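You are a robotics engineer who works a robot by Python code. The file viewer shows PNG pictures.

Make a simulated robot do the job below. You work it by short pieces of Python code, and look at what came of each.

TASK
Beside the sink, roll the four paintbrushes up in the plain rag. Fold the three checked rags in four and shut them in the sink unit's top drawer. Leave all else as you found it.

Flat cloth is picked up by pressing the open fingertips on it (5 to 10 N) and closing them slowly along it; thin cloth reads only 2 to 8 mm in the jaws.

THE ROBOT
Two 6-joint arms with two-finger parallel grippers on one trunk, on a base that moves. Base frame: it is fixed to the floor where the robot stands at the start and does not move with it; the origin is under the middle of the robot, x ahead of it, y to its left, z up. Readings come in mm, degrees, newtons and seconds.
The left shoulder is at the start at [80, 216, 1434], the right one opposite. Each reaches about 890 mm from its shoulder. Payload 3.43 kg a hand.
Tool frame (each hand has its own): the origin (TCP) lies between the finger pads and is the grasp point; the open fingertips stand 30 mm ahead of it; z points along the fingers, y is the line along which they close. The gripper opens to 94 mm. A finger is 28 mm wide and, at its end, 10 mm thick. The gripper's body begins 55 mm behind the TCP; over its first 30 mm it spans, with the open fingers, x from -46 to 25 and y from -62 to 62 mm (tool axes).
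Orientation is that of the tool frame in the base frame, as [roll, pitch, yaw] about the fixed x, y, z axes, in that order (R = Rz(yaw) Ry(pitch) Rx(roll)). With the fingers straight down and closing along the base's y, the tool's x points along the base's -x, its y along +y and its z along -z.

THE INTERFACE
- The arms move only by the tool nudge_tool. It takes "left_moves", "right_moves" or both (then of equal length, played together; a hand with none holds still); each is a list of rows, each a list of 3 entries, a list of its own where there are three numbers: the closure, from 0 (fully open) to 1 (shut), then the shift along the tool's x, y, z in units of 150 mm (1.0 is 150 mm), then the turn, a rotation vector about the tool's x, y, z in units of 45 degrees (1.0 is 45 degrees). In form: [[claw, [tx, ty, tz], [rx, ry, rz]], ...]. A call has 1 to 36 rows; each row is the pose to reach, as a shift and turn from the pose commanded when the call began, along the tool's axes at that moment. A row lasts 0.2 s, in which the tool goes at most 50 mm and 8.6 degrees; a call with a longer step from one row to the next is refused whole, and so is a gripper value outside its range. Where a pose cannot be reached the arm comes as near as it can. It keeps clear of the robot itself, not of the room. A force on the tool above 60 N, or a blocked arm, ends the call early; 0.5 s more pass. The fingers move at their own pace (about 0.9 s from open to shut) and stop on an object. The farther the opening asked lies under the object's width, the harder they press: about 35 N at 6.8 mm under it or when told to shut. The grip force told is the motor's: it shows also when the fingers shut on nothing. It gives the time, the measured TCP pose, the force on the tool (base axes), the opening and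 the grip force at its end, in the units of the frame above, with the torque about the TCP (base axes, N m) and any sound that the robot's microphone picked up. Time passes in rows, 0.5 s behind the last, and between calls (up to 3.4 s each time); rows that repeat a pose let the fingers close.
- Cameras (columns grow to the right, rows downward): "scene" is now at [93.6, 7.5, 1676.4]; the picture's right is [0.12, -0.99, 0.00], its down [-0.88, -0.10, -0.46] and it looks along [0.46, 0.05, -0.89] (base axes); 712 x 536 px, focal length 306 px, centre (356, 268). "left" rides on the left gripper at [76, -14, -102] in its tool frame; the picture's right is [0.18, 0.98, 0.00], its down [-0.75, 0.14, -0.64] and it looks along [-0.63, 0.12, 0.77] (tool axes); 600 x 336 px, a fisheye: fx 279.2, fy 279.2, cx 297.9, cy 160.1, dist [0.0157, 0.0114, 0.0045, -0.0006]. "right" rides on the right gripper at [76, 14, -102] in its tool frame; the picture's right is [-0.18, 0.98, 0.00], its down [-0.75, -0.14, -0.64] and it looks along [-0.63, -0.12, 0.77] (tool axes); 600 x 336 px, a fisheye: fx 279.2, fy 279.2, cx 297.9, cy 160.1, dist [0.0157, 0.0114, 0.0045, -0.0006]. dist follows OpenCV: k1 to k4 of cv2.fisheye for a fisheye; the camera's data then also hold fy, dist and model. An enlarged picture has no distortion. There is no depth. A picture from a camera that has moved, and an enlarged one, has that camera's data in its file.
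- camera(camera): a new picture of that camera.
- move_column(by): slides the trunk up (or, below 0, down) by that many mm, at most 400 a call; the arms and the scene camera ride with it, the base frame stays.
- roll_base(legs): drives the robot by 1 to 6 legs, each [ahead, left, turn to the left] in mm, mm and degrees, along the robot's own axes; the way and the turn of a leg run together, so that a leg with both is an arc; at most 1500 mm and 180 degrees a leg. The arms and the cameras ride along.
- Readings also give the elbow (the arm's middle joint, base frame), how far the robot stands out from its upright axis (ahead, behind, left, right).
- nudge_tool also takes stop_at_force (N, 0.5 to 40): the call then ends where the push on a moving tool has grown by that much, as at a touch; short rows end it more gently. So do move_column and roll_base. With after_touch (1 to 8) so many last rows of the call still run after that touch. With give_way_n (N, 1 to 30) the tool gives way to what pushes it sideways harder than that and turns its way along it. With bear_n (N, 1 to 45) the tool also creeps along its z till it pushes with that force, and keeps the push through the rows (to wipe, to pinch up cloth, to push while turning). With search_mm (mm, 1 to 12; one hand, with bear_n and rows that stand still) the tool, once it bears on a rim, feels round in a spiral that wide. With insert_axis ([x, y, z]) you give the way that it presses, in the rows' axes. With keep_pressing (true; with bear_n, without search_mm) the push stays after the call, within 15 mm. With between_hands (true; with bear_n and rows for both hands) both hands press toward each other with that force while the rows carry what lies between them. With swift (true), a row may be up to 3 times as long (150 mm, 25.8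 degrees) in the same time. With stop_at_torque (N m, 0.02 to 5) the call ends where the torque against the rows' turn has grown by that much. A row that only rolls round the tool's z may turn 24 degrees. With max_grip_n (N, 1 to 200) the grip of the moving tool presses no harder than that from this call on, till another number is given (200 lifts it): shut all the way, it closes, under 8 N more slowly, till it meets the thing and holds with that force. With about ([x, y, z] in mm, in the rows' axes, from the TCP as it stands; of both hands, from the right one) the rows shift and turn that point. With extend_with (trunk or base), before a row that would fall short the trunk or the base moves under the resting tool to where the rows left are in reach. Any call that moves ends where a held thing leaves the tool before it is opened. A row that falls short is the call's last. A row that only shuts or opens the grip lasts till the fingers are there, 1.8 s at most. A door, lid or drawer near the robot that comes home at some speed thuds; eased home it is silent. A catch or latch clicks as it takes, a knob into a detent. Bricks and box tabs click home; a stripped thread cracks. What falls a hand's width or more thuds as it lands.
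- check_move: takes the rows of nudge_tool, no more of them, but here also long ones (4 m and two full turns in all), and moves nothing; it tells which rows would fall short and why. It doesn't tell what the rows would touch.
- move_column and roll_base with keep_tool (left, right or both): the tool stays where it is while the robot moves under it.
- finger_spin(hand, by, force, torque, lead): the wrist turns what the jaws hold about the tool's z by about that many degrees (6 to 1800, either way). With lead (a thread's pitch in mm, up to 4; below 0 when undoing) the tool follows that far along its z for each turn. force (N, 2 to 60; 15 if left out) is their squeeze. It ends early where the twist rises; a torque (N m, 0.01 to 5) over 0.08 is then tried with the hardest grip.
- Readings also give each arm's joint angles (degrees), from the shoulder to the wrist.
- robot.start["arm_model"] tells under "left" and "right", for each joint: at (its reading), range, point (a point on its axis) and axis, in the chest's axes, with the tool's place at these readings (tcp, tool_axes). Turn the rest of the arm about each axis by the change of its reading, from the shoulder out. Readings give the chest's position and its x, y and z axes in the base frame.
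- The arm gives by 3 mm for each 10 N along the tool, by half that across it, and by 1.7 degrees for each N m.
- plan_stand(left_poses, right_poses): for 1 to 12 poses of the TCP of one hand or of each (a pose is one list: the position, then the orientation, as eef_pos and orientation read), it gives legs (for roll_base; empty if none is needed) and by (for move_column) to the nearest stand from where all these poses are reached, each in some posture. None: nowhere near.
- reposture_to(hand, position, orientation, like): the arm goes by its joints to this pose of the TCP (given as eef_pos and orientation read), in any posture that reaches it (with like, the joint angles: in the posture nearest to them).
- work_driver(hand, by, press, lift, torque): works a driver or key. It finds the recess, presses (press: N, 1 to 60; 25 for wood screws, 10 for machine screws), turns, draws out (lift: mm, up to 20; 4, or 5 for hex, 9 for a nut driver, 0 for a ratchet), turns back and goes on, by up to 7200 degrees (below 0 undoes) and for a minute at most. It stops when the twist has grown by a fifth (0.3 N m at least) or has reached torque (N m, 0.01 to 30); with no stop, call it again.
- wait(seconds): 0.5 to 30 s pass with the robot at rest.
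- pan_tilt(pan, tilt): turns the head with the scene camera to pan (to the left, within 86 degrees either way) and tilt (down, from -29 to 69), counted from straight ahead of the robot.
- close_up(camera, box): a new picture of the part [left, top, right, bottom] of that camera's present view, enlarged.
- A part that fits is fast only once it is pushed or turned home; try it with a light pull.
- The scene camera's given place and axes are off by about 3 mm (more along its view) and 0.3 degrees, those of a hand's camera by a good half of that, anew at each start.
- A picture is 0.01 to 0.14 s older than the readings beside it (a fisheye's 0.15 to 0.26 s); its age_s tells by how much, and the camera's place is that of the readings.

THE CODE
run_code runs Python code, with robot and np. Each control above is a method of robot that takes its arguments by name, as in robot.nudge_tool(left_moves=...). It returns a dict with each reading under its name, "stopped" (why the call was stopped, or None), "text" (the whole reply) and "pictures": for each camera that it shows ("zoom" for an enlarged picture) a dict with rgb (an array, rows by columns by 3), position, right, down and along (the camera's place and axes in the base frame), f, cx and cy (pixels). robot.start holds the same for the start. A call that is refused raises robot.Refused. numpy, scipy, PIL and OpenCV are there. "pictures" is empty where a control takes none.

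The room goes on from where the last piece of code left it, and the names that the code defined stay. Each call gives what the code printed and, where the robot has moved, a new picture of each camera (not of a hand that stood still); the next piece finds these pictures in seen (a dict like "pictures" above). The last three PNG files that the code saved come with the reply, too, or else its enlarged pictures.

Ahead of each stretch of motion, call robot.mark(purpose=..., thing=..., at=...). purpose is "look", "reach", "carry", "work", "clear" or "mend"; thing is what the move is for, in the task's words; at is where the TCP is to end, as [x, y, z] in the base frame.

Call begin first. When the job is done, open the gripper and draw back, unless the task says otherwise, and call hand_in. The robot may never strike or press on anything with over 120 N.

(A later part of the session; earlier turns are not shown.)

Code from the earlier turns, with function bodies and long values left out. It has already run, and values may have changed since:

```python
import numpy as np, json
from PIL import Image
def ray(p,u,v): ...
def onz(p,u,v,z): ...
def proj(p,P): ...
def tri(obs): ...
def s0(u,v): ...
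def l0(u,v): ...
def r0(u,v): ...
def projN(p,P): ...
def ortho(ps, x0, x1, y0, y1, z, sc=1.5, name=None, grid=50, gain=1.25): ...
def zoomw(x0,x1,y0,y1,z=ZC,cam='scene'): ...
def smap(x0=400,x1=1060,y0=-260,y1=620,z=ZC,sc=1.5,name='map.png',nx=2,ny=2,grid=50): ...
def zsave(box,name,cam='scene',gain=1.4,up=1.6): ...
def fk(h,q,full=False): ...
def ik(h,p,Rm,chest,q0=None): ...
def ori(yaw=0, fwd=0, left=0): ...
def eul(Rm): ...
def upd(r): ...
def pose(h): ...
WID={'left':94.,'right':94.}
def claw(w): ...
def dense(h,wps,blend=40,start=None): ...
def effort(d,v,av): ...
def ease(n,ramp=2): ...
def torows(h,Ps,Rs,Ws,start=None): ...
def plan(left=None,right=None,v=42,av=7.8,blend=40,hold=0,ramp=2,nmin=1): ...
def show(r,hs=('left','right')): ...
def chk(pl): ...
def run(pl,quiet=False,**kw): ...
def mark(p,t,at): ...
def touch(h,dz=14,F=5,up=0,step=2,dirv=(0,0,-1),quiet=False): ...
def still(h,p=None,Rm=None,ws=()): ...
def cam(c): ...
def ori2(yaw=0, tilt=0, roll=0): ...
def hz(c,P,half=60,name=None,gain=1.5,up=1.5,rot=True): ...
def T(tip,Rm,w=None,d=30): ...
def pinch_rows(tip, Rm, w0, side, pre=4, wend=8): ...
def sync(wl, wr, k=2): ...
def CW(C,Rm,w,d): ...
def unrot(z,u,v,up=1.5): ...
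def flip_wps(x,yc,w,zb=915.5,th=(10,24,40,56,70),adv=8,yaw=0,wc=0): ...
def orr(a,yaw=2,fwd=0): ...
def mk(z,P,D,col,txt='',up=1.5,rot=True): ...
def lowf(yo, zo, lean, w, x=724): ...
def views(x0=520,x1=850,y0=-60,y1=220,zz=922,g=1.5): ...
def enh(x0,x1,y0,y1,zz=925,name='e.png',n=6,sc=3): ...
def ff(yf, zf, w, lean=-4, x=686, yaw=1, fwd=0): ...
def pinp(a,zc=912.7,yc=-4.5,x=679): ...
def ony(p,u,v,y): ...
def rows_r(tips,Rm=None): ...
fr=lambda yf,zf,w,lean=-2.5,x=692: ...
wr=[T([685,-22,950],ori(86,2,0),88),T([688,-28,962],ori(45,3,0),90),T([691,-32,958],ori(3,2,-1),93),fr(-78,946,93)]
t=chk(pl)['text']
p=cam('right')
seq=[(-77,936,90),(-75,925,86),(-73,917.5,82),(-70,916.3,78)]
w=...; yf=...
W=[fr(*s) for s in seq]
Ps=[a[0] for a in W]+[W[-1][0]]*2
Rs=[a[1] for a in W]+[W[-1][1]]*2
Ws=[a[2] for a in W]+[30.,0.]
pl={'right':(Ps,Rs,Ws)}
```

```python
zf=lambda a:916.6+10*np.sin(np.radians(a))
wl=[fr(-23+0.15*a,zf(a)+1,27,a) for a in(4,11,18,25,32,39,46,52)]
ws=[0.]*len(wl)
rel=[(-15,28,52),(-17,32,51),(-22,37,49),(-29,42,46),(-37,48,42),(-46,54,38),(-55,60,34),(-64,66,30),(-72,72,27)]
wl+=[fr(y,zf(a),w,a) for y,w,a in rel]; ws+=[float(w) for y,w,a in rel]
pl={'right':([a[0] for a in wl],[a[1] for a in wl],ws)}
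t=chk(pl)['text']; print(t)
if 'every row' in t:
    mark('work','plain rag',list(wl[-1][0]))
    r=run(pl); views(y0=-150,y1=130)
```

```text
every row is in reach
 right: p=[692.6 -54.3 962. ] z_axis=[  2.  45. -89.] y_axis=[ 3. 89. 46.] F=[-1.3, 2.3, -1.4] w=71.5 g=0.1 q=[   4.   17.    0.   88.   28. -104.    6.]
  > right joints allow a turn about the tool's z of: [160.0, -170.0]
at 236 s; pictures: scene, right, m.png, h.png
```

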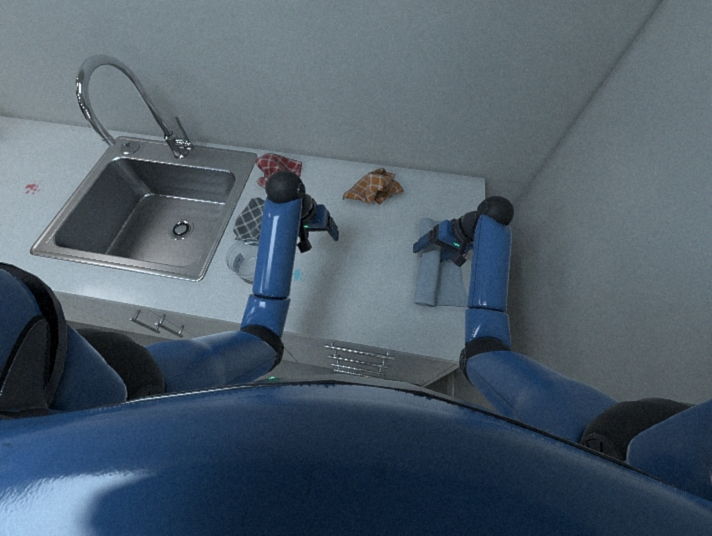

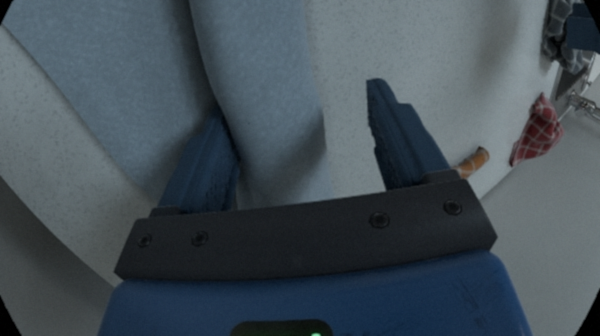

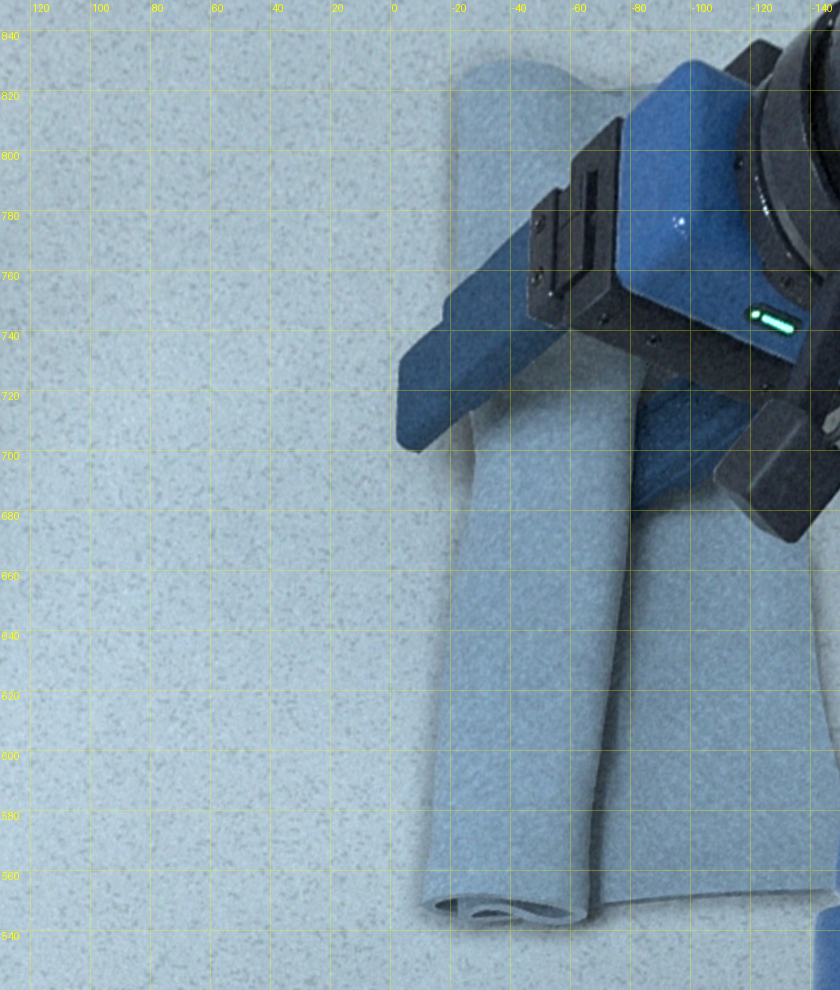

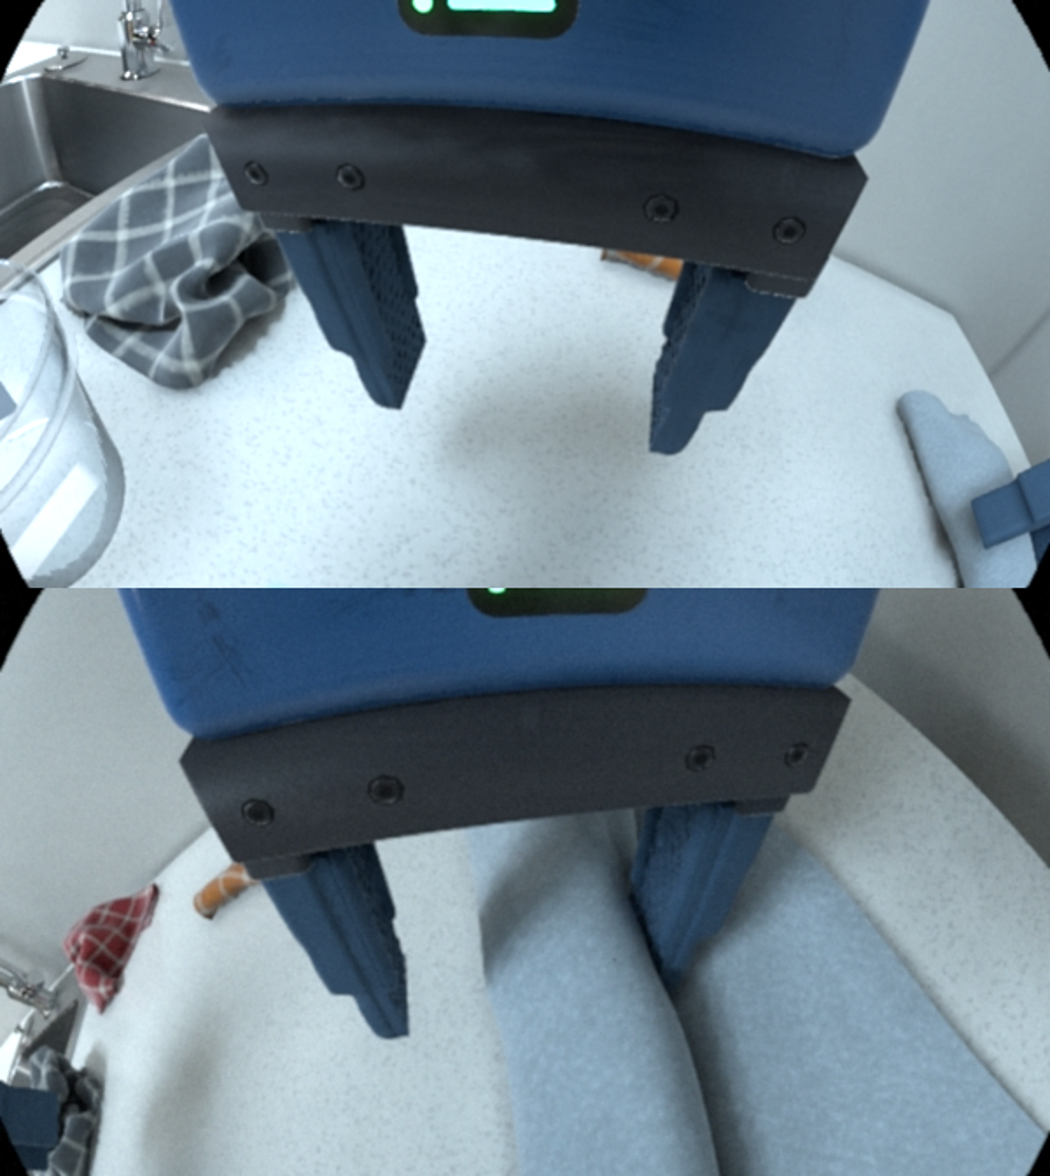

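```python
def rf(yo,zo,lean,w,x=690,yaw=-2):
    # pose from the outer tip corner of the rear (tool +y) finger
    Rm=orr(lean,yaw); return T(np.array([x,yo,zo])-(w/2+10)*Rm[:,1],Rm,w)
wr=[fr(-86,930,72,26),fr(-92,953,68,18),fr(-66,966,58,-2),rf(5,950,-28,50),rf(4,932,-46,46)]
pl=plan(right=wr,left=[T([700,320,1000],orr(-12,fwd=12),74)],v=22,av=7.5,blend=15)
t=chk(pl)['text']; print(len(pl['right'][0]),t)
if 'every row' in t:
    mark('reach','plain rag',list(wr[-1][0]))
    r=run(pl); views(y0=-180,y1=100)
```

```text
12 every row is in reach
 left: p=[ 694.1  325.8 1029. ] z_axis=[ 21. -20. -96.] y_axis=[ -3.  98. -21.] F=[-0.2, -1.0, 0.3] w=74.8 g=0.0 q=[   7.   15.    0.  106.   14. -109.    2.]
 right: p=[689.6   3.1 976.8] z_axis=[ -2. -72. -69.] y_axis=[  2.  69. -72.] F=[1.1, -0.3, -1.2] w=44.8 g=0.0 q=[ -30.   31.    0.   62.  -42. -114.   21.]
  > left joints allow a turn about the tool's z of: [170.0, -170.0]
  > right joints allow a turn about the tool's z of: [150.0, -190.0]
at 239 s; pictures: scene, right, left, m.png, h.png
```

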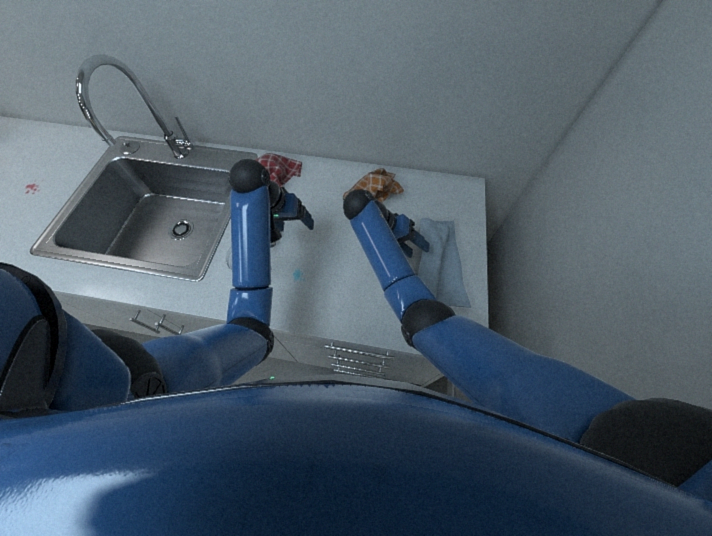

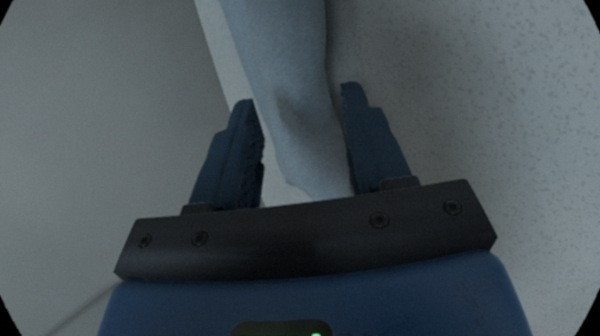

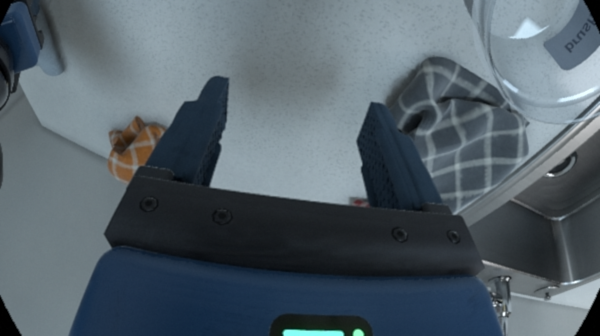

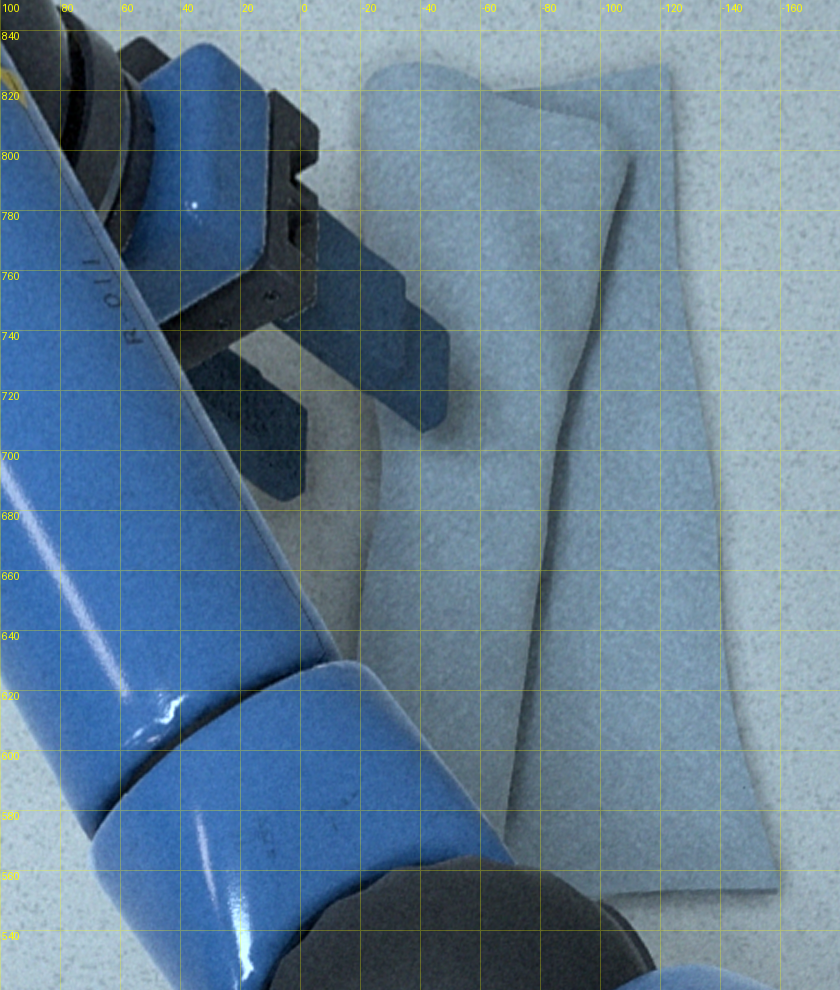

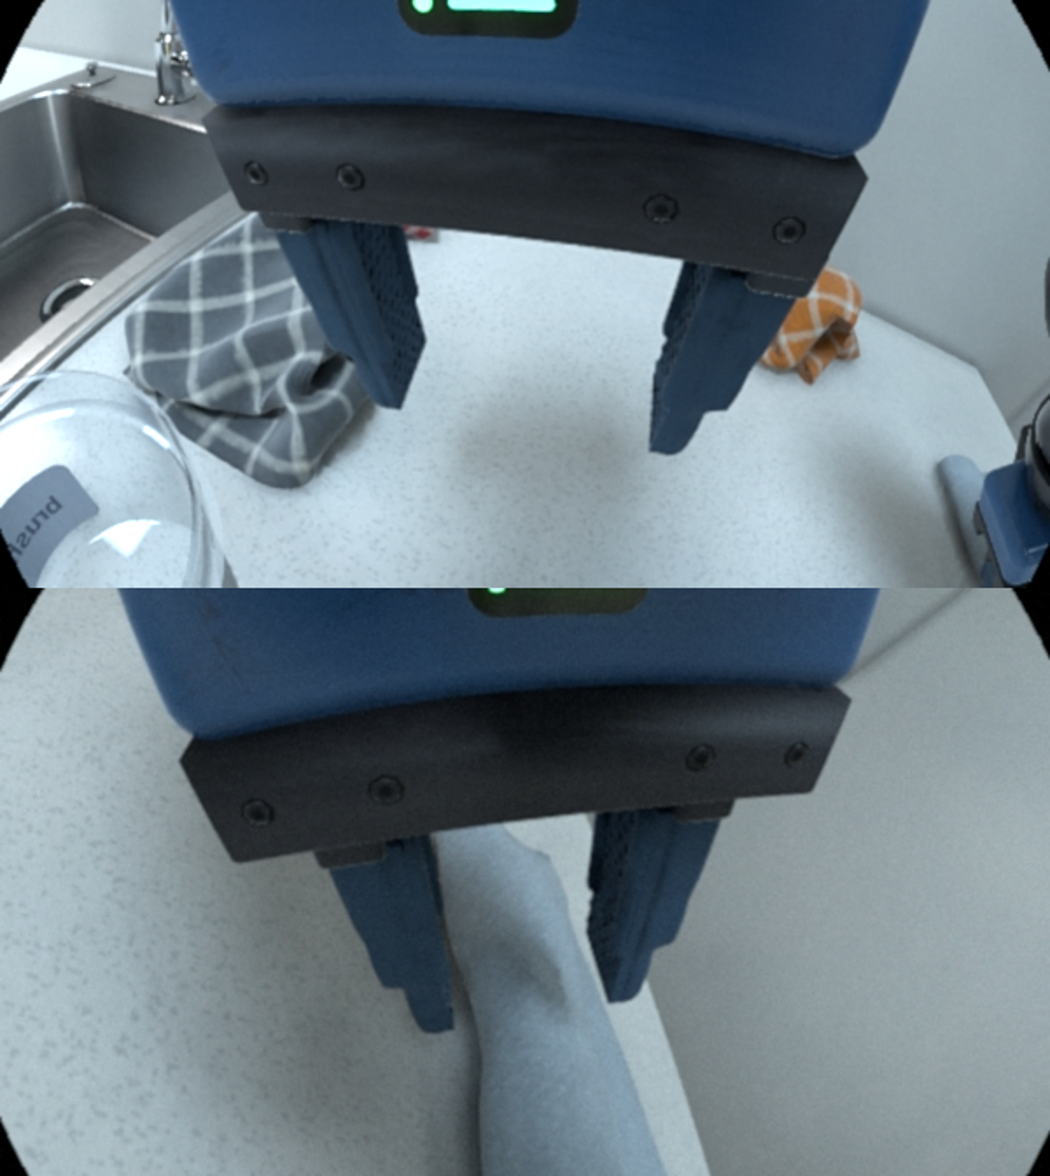

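```python
WID['right']=45
seq=[(-2,924,45),(-8,916,45),(-13,912,45),(-17,911,44),(-20,910.8,41),(-22,910.8,37),(-23,910.8,33),(-24,910.8,29),(-24.5,910.8,25),(-25,911,21),(-25,911.5,17)]
W=[rf(y,z,-47,w) for y,z,w in seq]
Ps=[a[0] for a in W]+[W[-1][0]]; Rs=[a[1] for a in W]+[W[-1][1]]; Ws=[a[2] for a in W]+[0.]
pl={'right':(Ps,Rs,Ws)}
t=chk(pl)['text']; print(t)
if 'every row' in t:
    mark('reach','plain rag',list(Ps[-1]))
    r=run(pl,max_grip_n=16); views(y0=-180,y1=100)
```

```text
every row is in reach
 right: p=[690.1 -15.1 945.4] z_axis=[ -2. -73. -68.] y_axis=[  2.  68. -73.] F=[0.8, 0.2, 0.6] w=9.1 g=14.8 q=[ -28.   30.    0.   57.  -42. -110.   24.]
  > right joints allow a turn about the tool's z of: [140.0, -190.0]
at 242 s; pictures: scene, right, m.png, h.png
```

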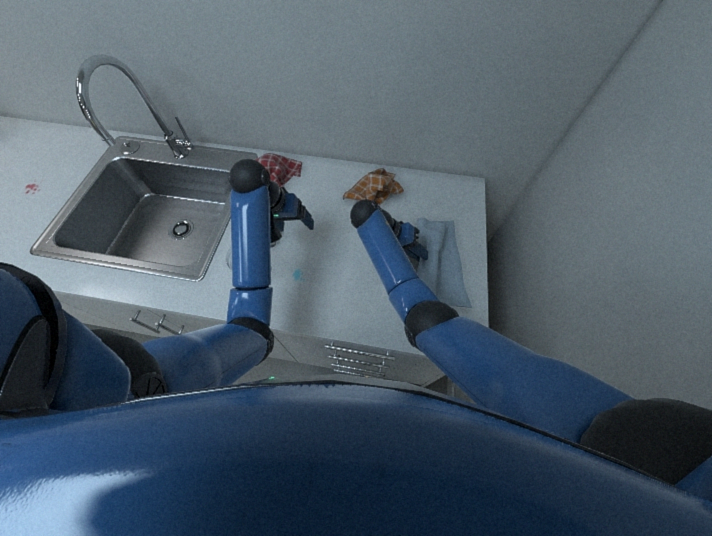

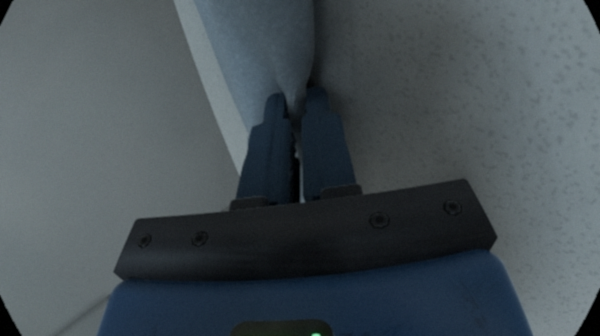

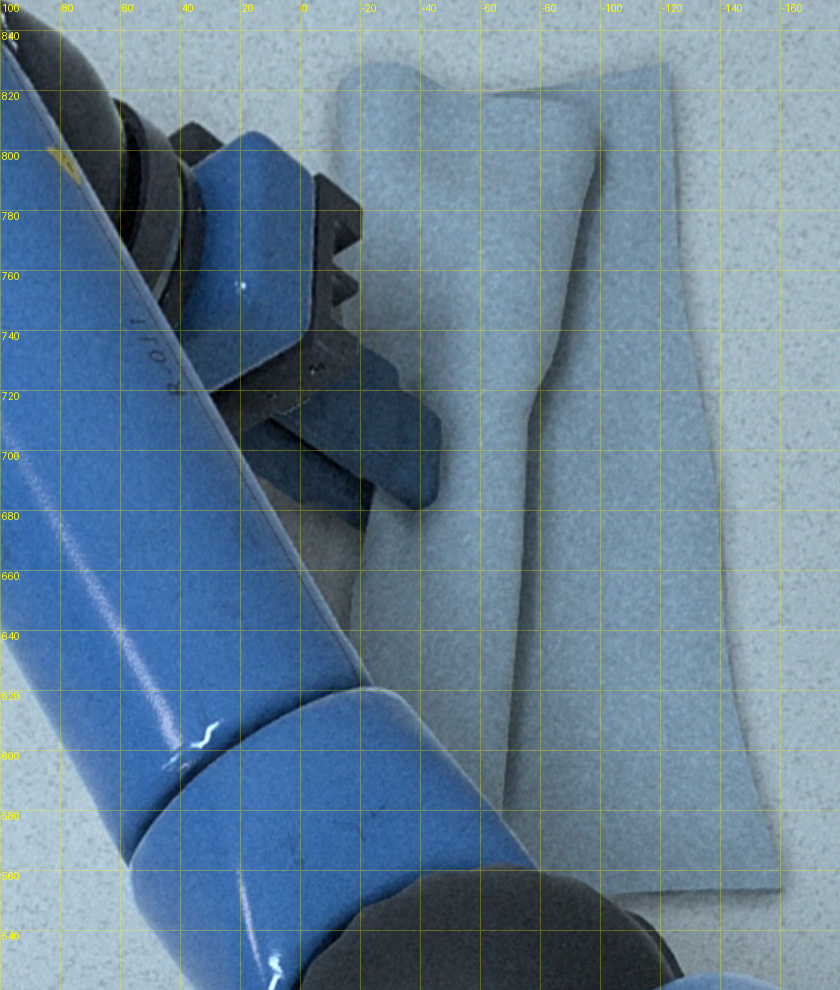

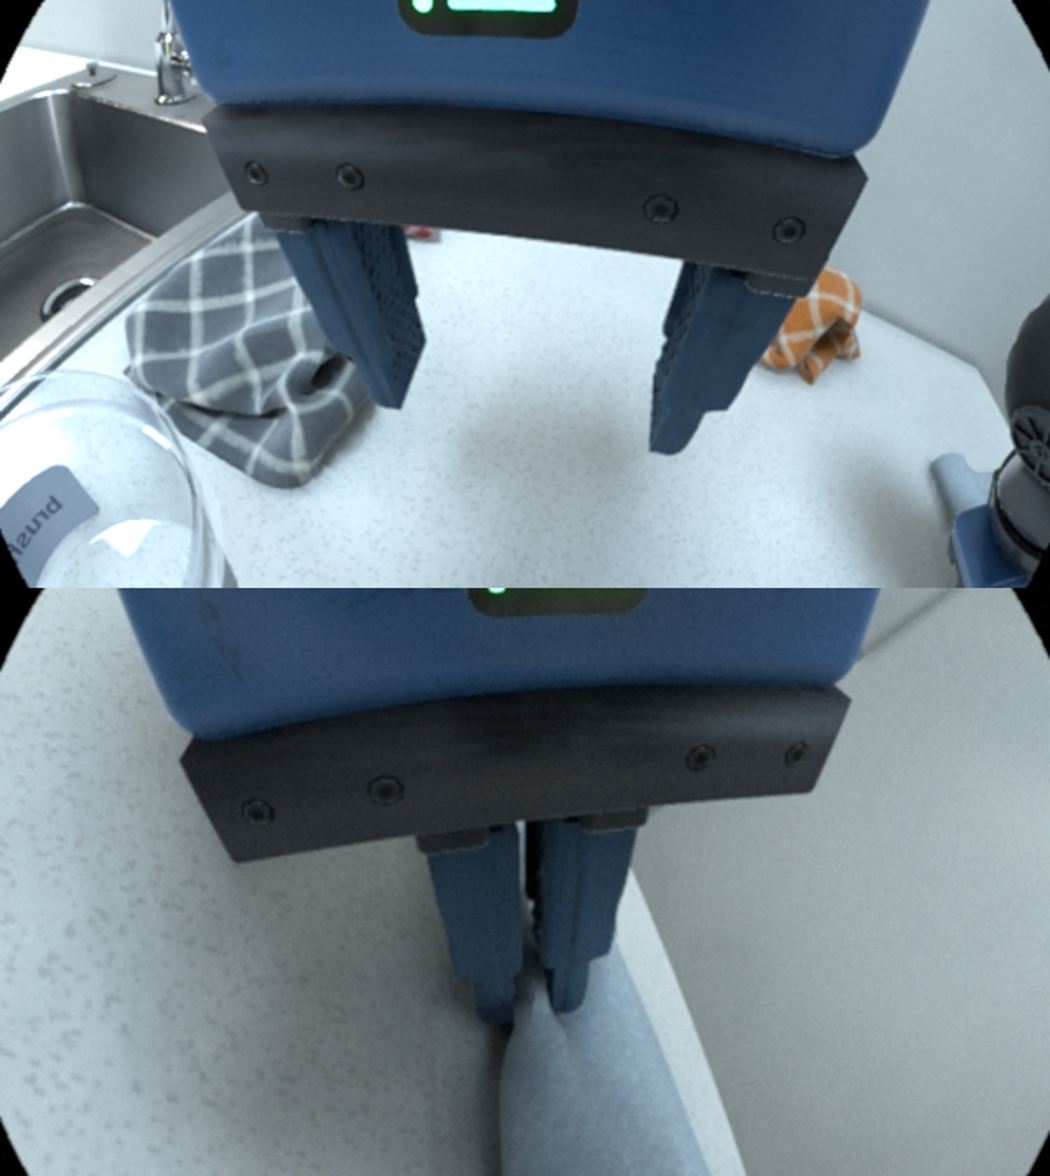

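```python
pts=[(-38,930,-43),(-41,938,-37),(-46,947,-30),(-53,955,-23),(-62,961,-15),(-73,964,-7),(-85,964,1),(-97,962,9),(-108,957,17),(-118,951,24),(-127,944,31),(-134,938,37),(-138,934,41)]
wl=[T([690,y,z],orr(a,-3,fwd=2*np.sin(np.pi*(i+1)/13)),0) for i,(y,z,a) in enumerate(pts)]
pl={'right':([a[0] for a in wl],[a[1] for a in wl],[0.]*len(wl))}
t=chk(pl)['text']; print(t)
if 'every row' in t:
    mark('work','plain rag',list(wl[-1][0]))
    r=run(pl); views(y0=-220,y1=60)
```

```text
every row is in reach
 right: p=[ 689.1 -160.2  958.3] z_axis=[  4.  66. -75.] y_axis=[ 4. 75. 66.] F=[-1.7, 1.0, 5.0] w=9.2 g=14.9 q=[  22.   21.    0.   76.   41. -107.   -9.]
  > right joints allow a turn about the tool's z of: [180.0, -160.0]
at 246 s; pictures: scene, right, m.png, h.png
```

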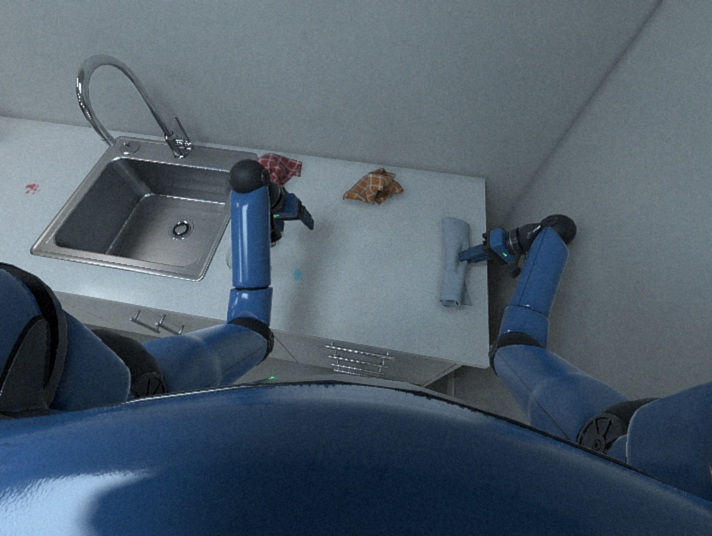

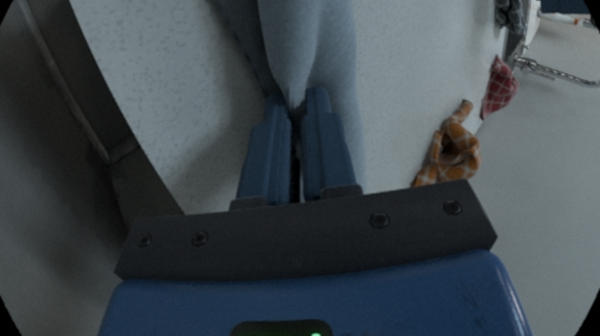

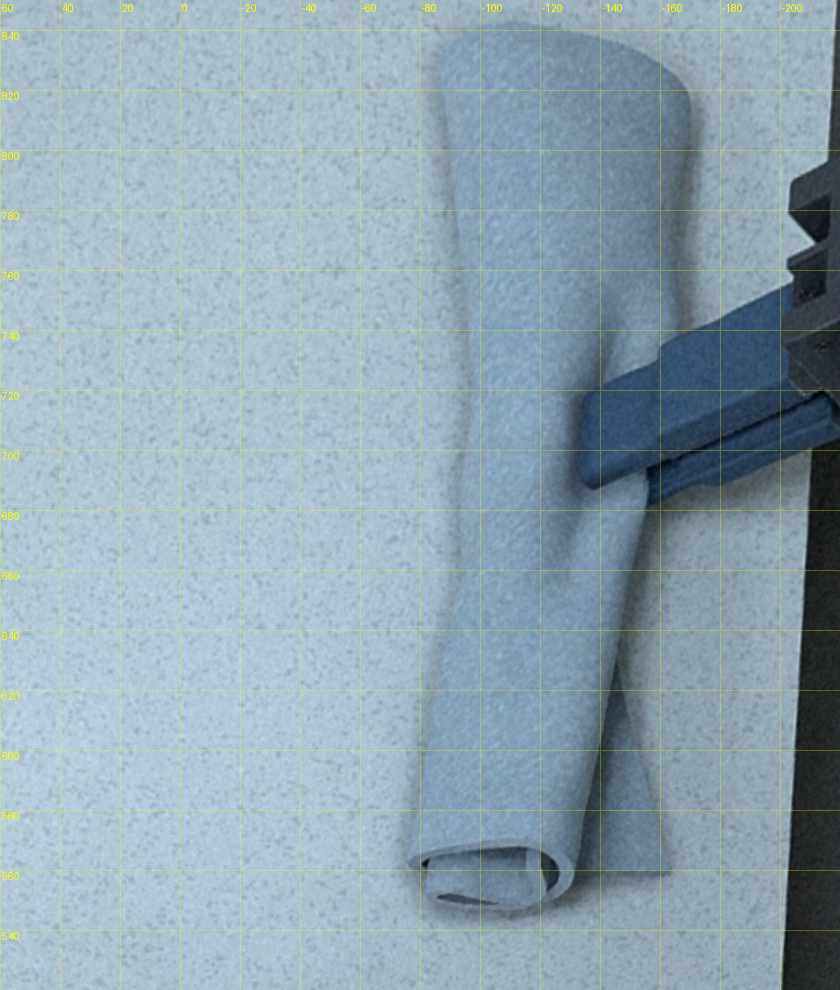

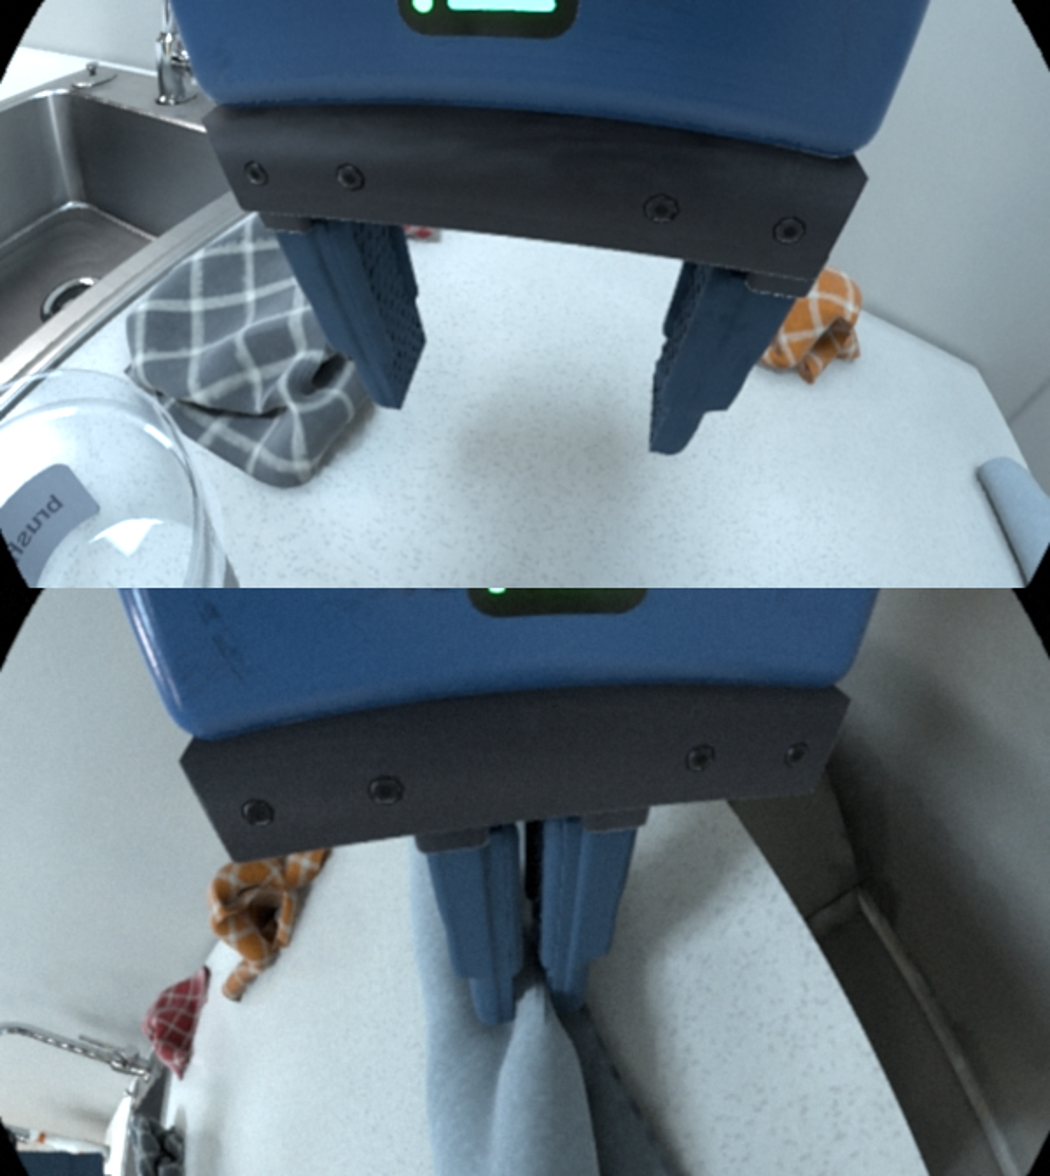

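```python
pts=[(-143,934,43,0),(-149,932.5,45,0),(-153,931,46,0),(-153,932,46,14),(-154,934,46,21),(-157,938,45,26),(-165,946,43,29),(-174,958,38,32),(-176,975,31,36),(-168,993,24,40),(-155,1005,17,44)]
wl=[T([690,y,z],orr(a,-3,fwd=max(0,(z-950)/4)),w) for (y,z,a,w) in pts]
pl={'right':([a[0] for a in wl],[a[1] for a in wl],[float(a[2]) for a in wl])}
t=chk(pl)['text']; print(t)
if 'every row' in t:
    mark('clear','plain rag',list(wl[-1][0]))
    r=run(pl); views(y0=-220,y1=60)
```

```text
every row is in reach
 right: p=[ 682.8 -160.6 1031. ] z_axis=[ 25.  26. -93.] y_axis=[ 5. 96. 28.] F=[-0.6, 0.1, 0.0] w=44.2 g=0.1 q=[  14.   14.    0.  107.   20. -109.   -1.]
  > right joints allow a turn about the tool's z of: [170.0, -170.0]
at 250 s; pictures: scene, right, m.png, h.png
```

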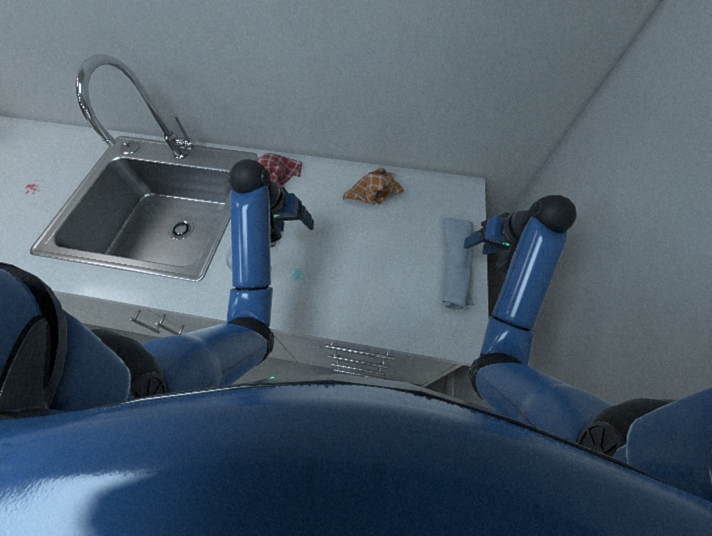

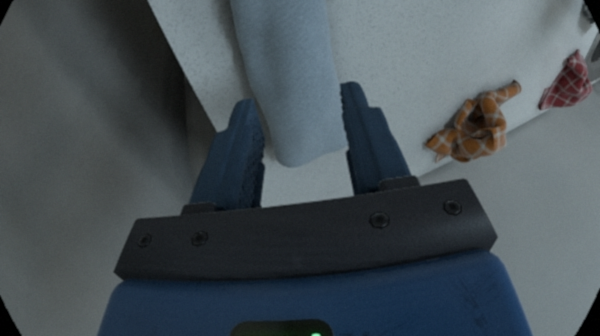

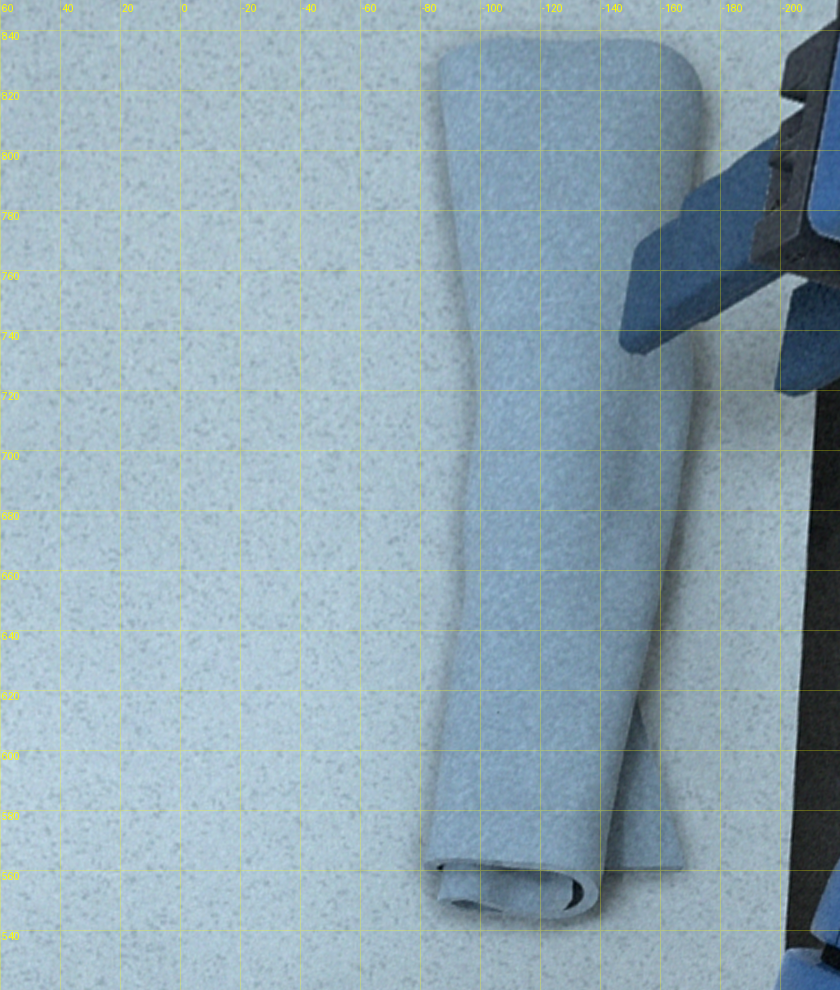

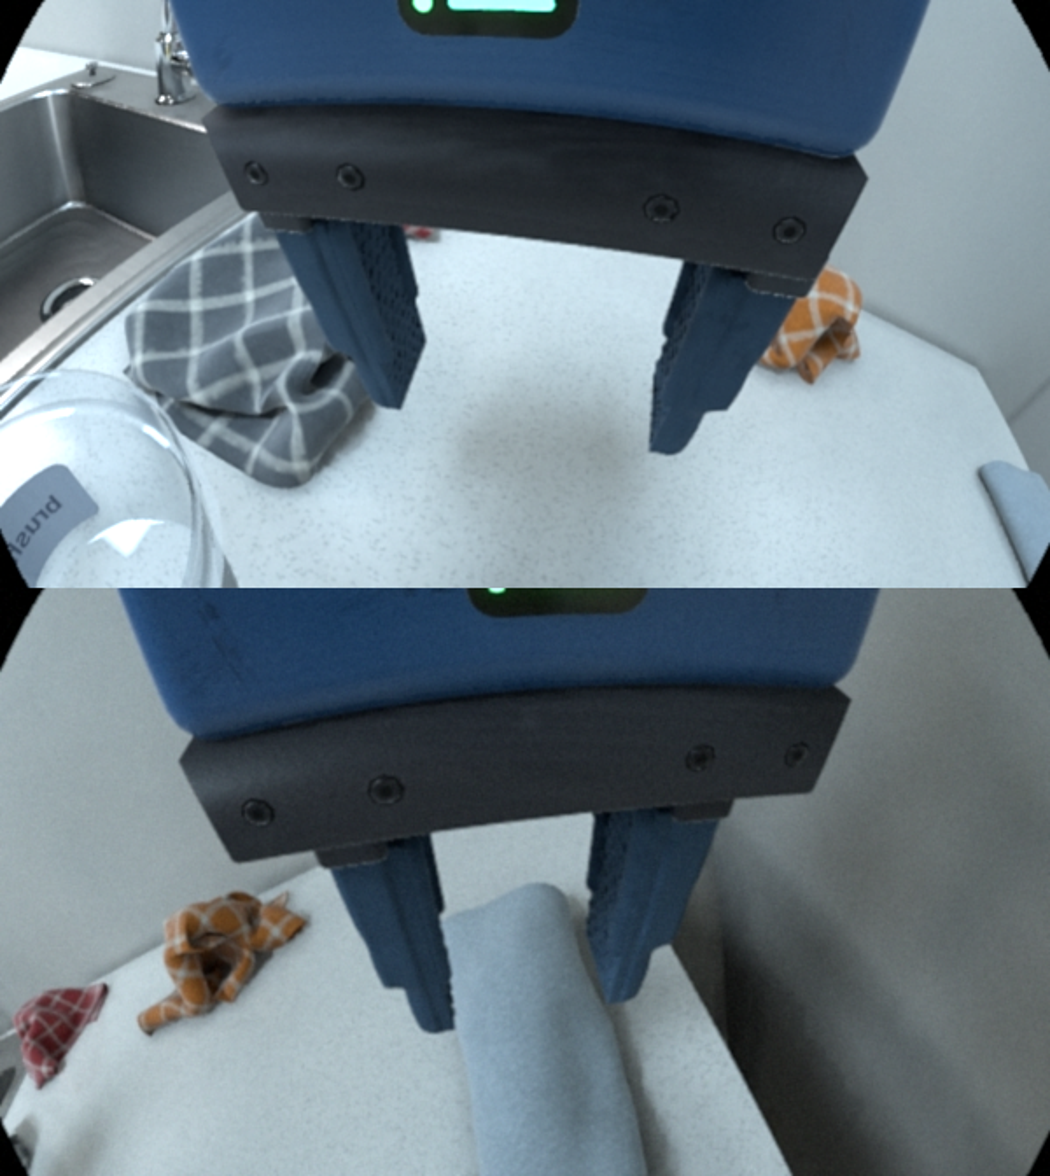

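```python
print([l for l in robot.start['text'].split('\n') if 'stand' in l or 'trunk' in l or 'chest' in l])
print([l for l in r['text'].split('\n') if 'stand' in l or 'trunk' in l or 'chest' in l or 'robot' in l])
def avgz(fn,n=5):
    zs=[fn() for i in range(n)]; z=dict(zs[0]); z['rgb']=np.mean([a['rgb'].astype(float) for a in zs],0); return z
def savez(z,name,gain=1.7,up=1.5,rot=False):
    im=Image.fromarray(np.clip(z['rgb']*gain,0,255).astype(np.uint8)); im=im.resize((int(im.width*up),int(im.height*up)),Image.BICUBIC)
    (im.rotate(180) if rot else im).save(name)
zo=avgz(lambda:zoomw(865,1045,20,235,925)); savez(zo,'zo.png')
zr_=hz('right',[950,125,930],half=62,name='zr.png',gain=2.0)
zl_=hz('left',[950,125,930],half=62,name='zl.png',gain=1.8)
```

```text
['trunk travel left (down, up): [-765.0, 75.0]', 'stands out: [570.0, 330.0, 400.0, 310.0]', 'chest position: [0.3, 0.1, 1433.6]', 'chest axes: [[1.0, 0.0, -0.0002], [0.0, 1.0, 0.0], [0.0002, 0.0, 1.0]]']
['trunk travel left (down, up): [-765.0, 75.0]', 'robot x, y, heading: [148.7, 98.3, 0.2]', 'stands out: [580.0, 400.0, 380.0, 380.0]', 'chest position: [150.1, 99.8, 1433.6]', 'chest axes: [[1.0, -0.0001, -0.0002], [0.0001, 1.0, -0.0006], [0.0002, 0.0006, 1.0]]']
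at 250 s; pictures: zo.png, zr.png, zl.png
```

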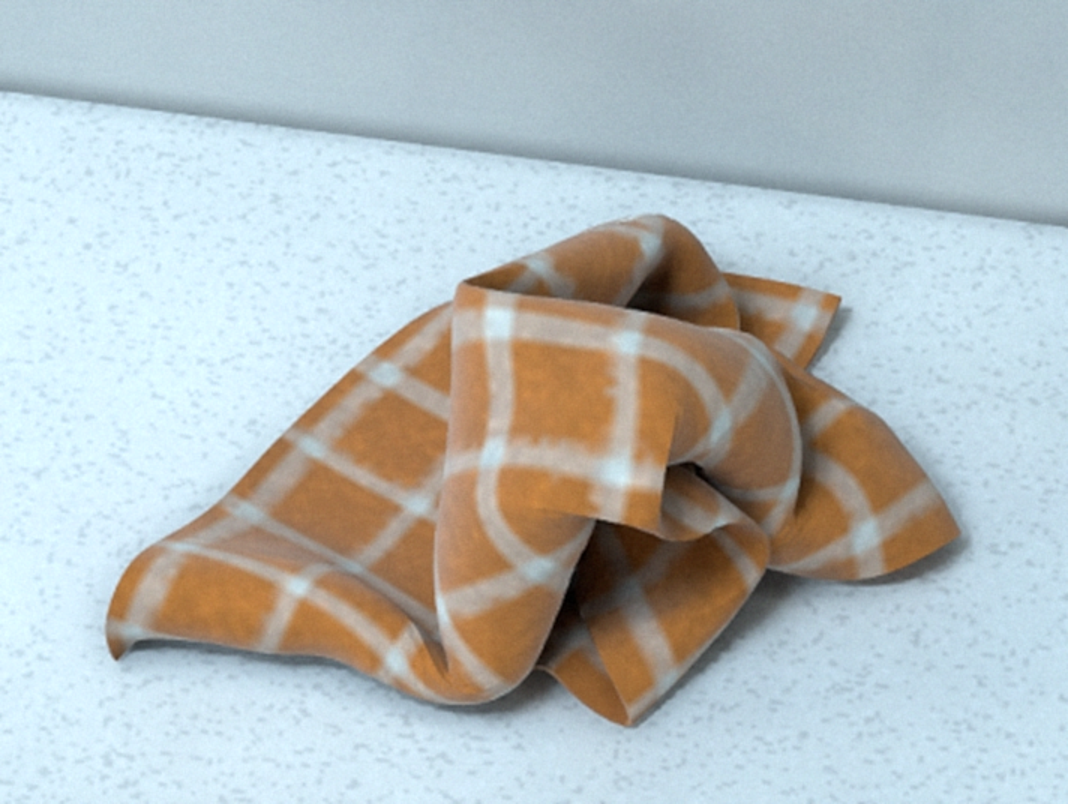

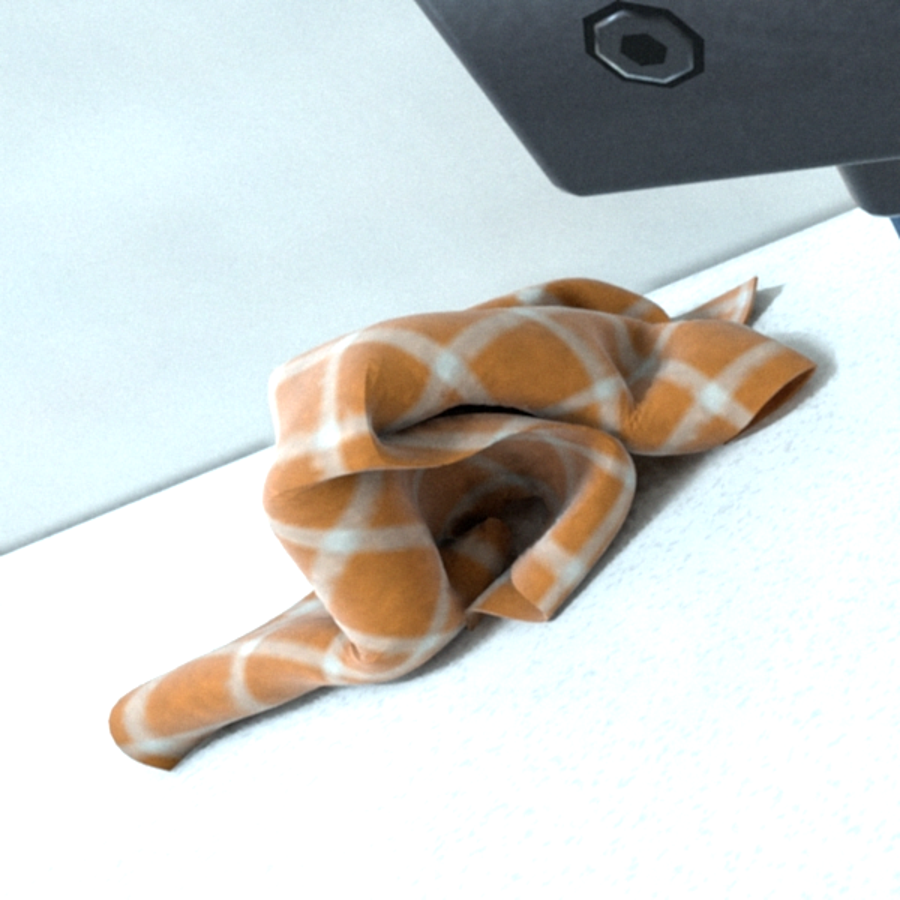

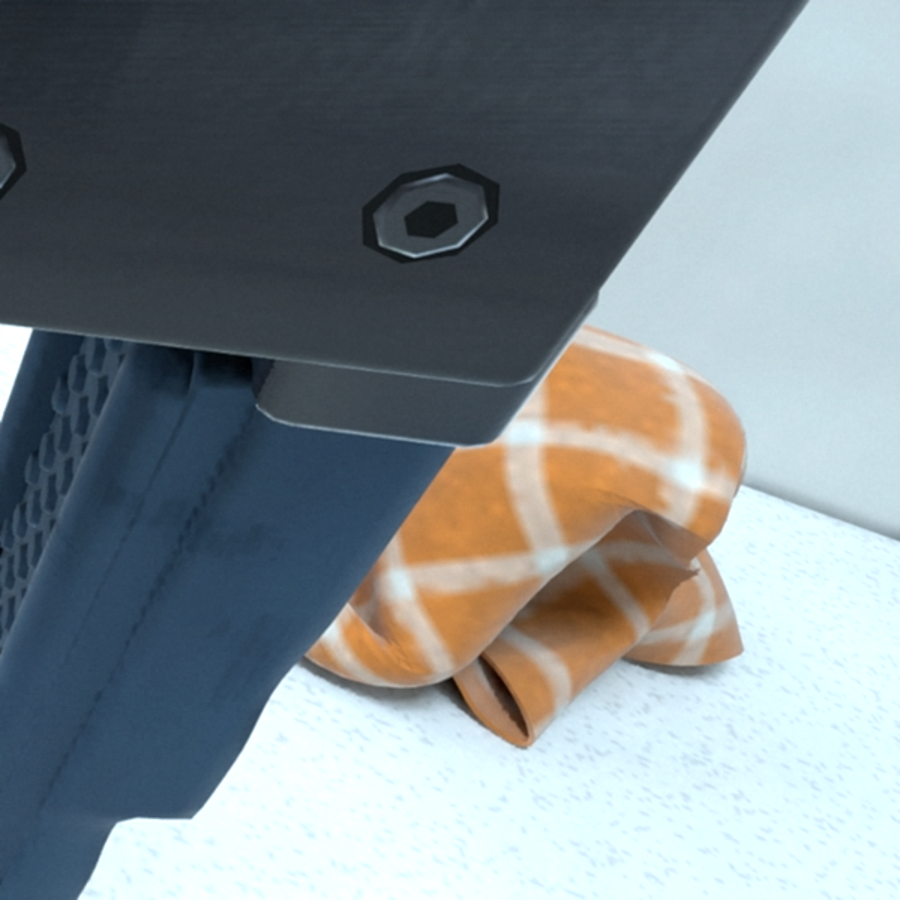

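```python
zr2=avgz(lambda:zoomw(870,1060,370,555,925)); savez(zr2,'zred.png',gain=2.0)
zg=avgz(lambda:zoomw(660,870,370,555,925)); savez(zg,'zgrey.png',gain=2.0)
zl_=hz('left',[765,465,930],half=95,name='zl.png',gain=2.0)
```

```text
at 250 s; pictures: zred.png, zgrey.png, zl.png
```

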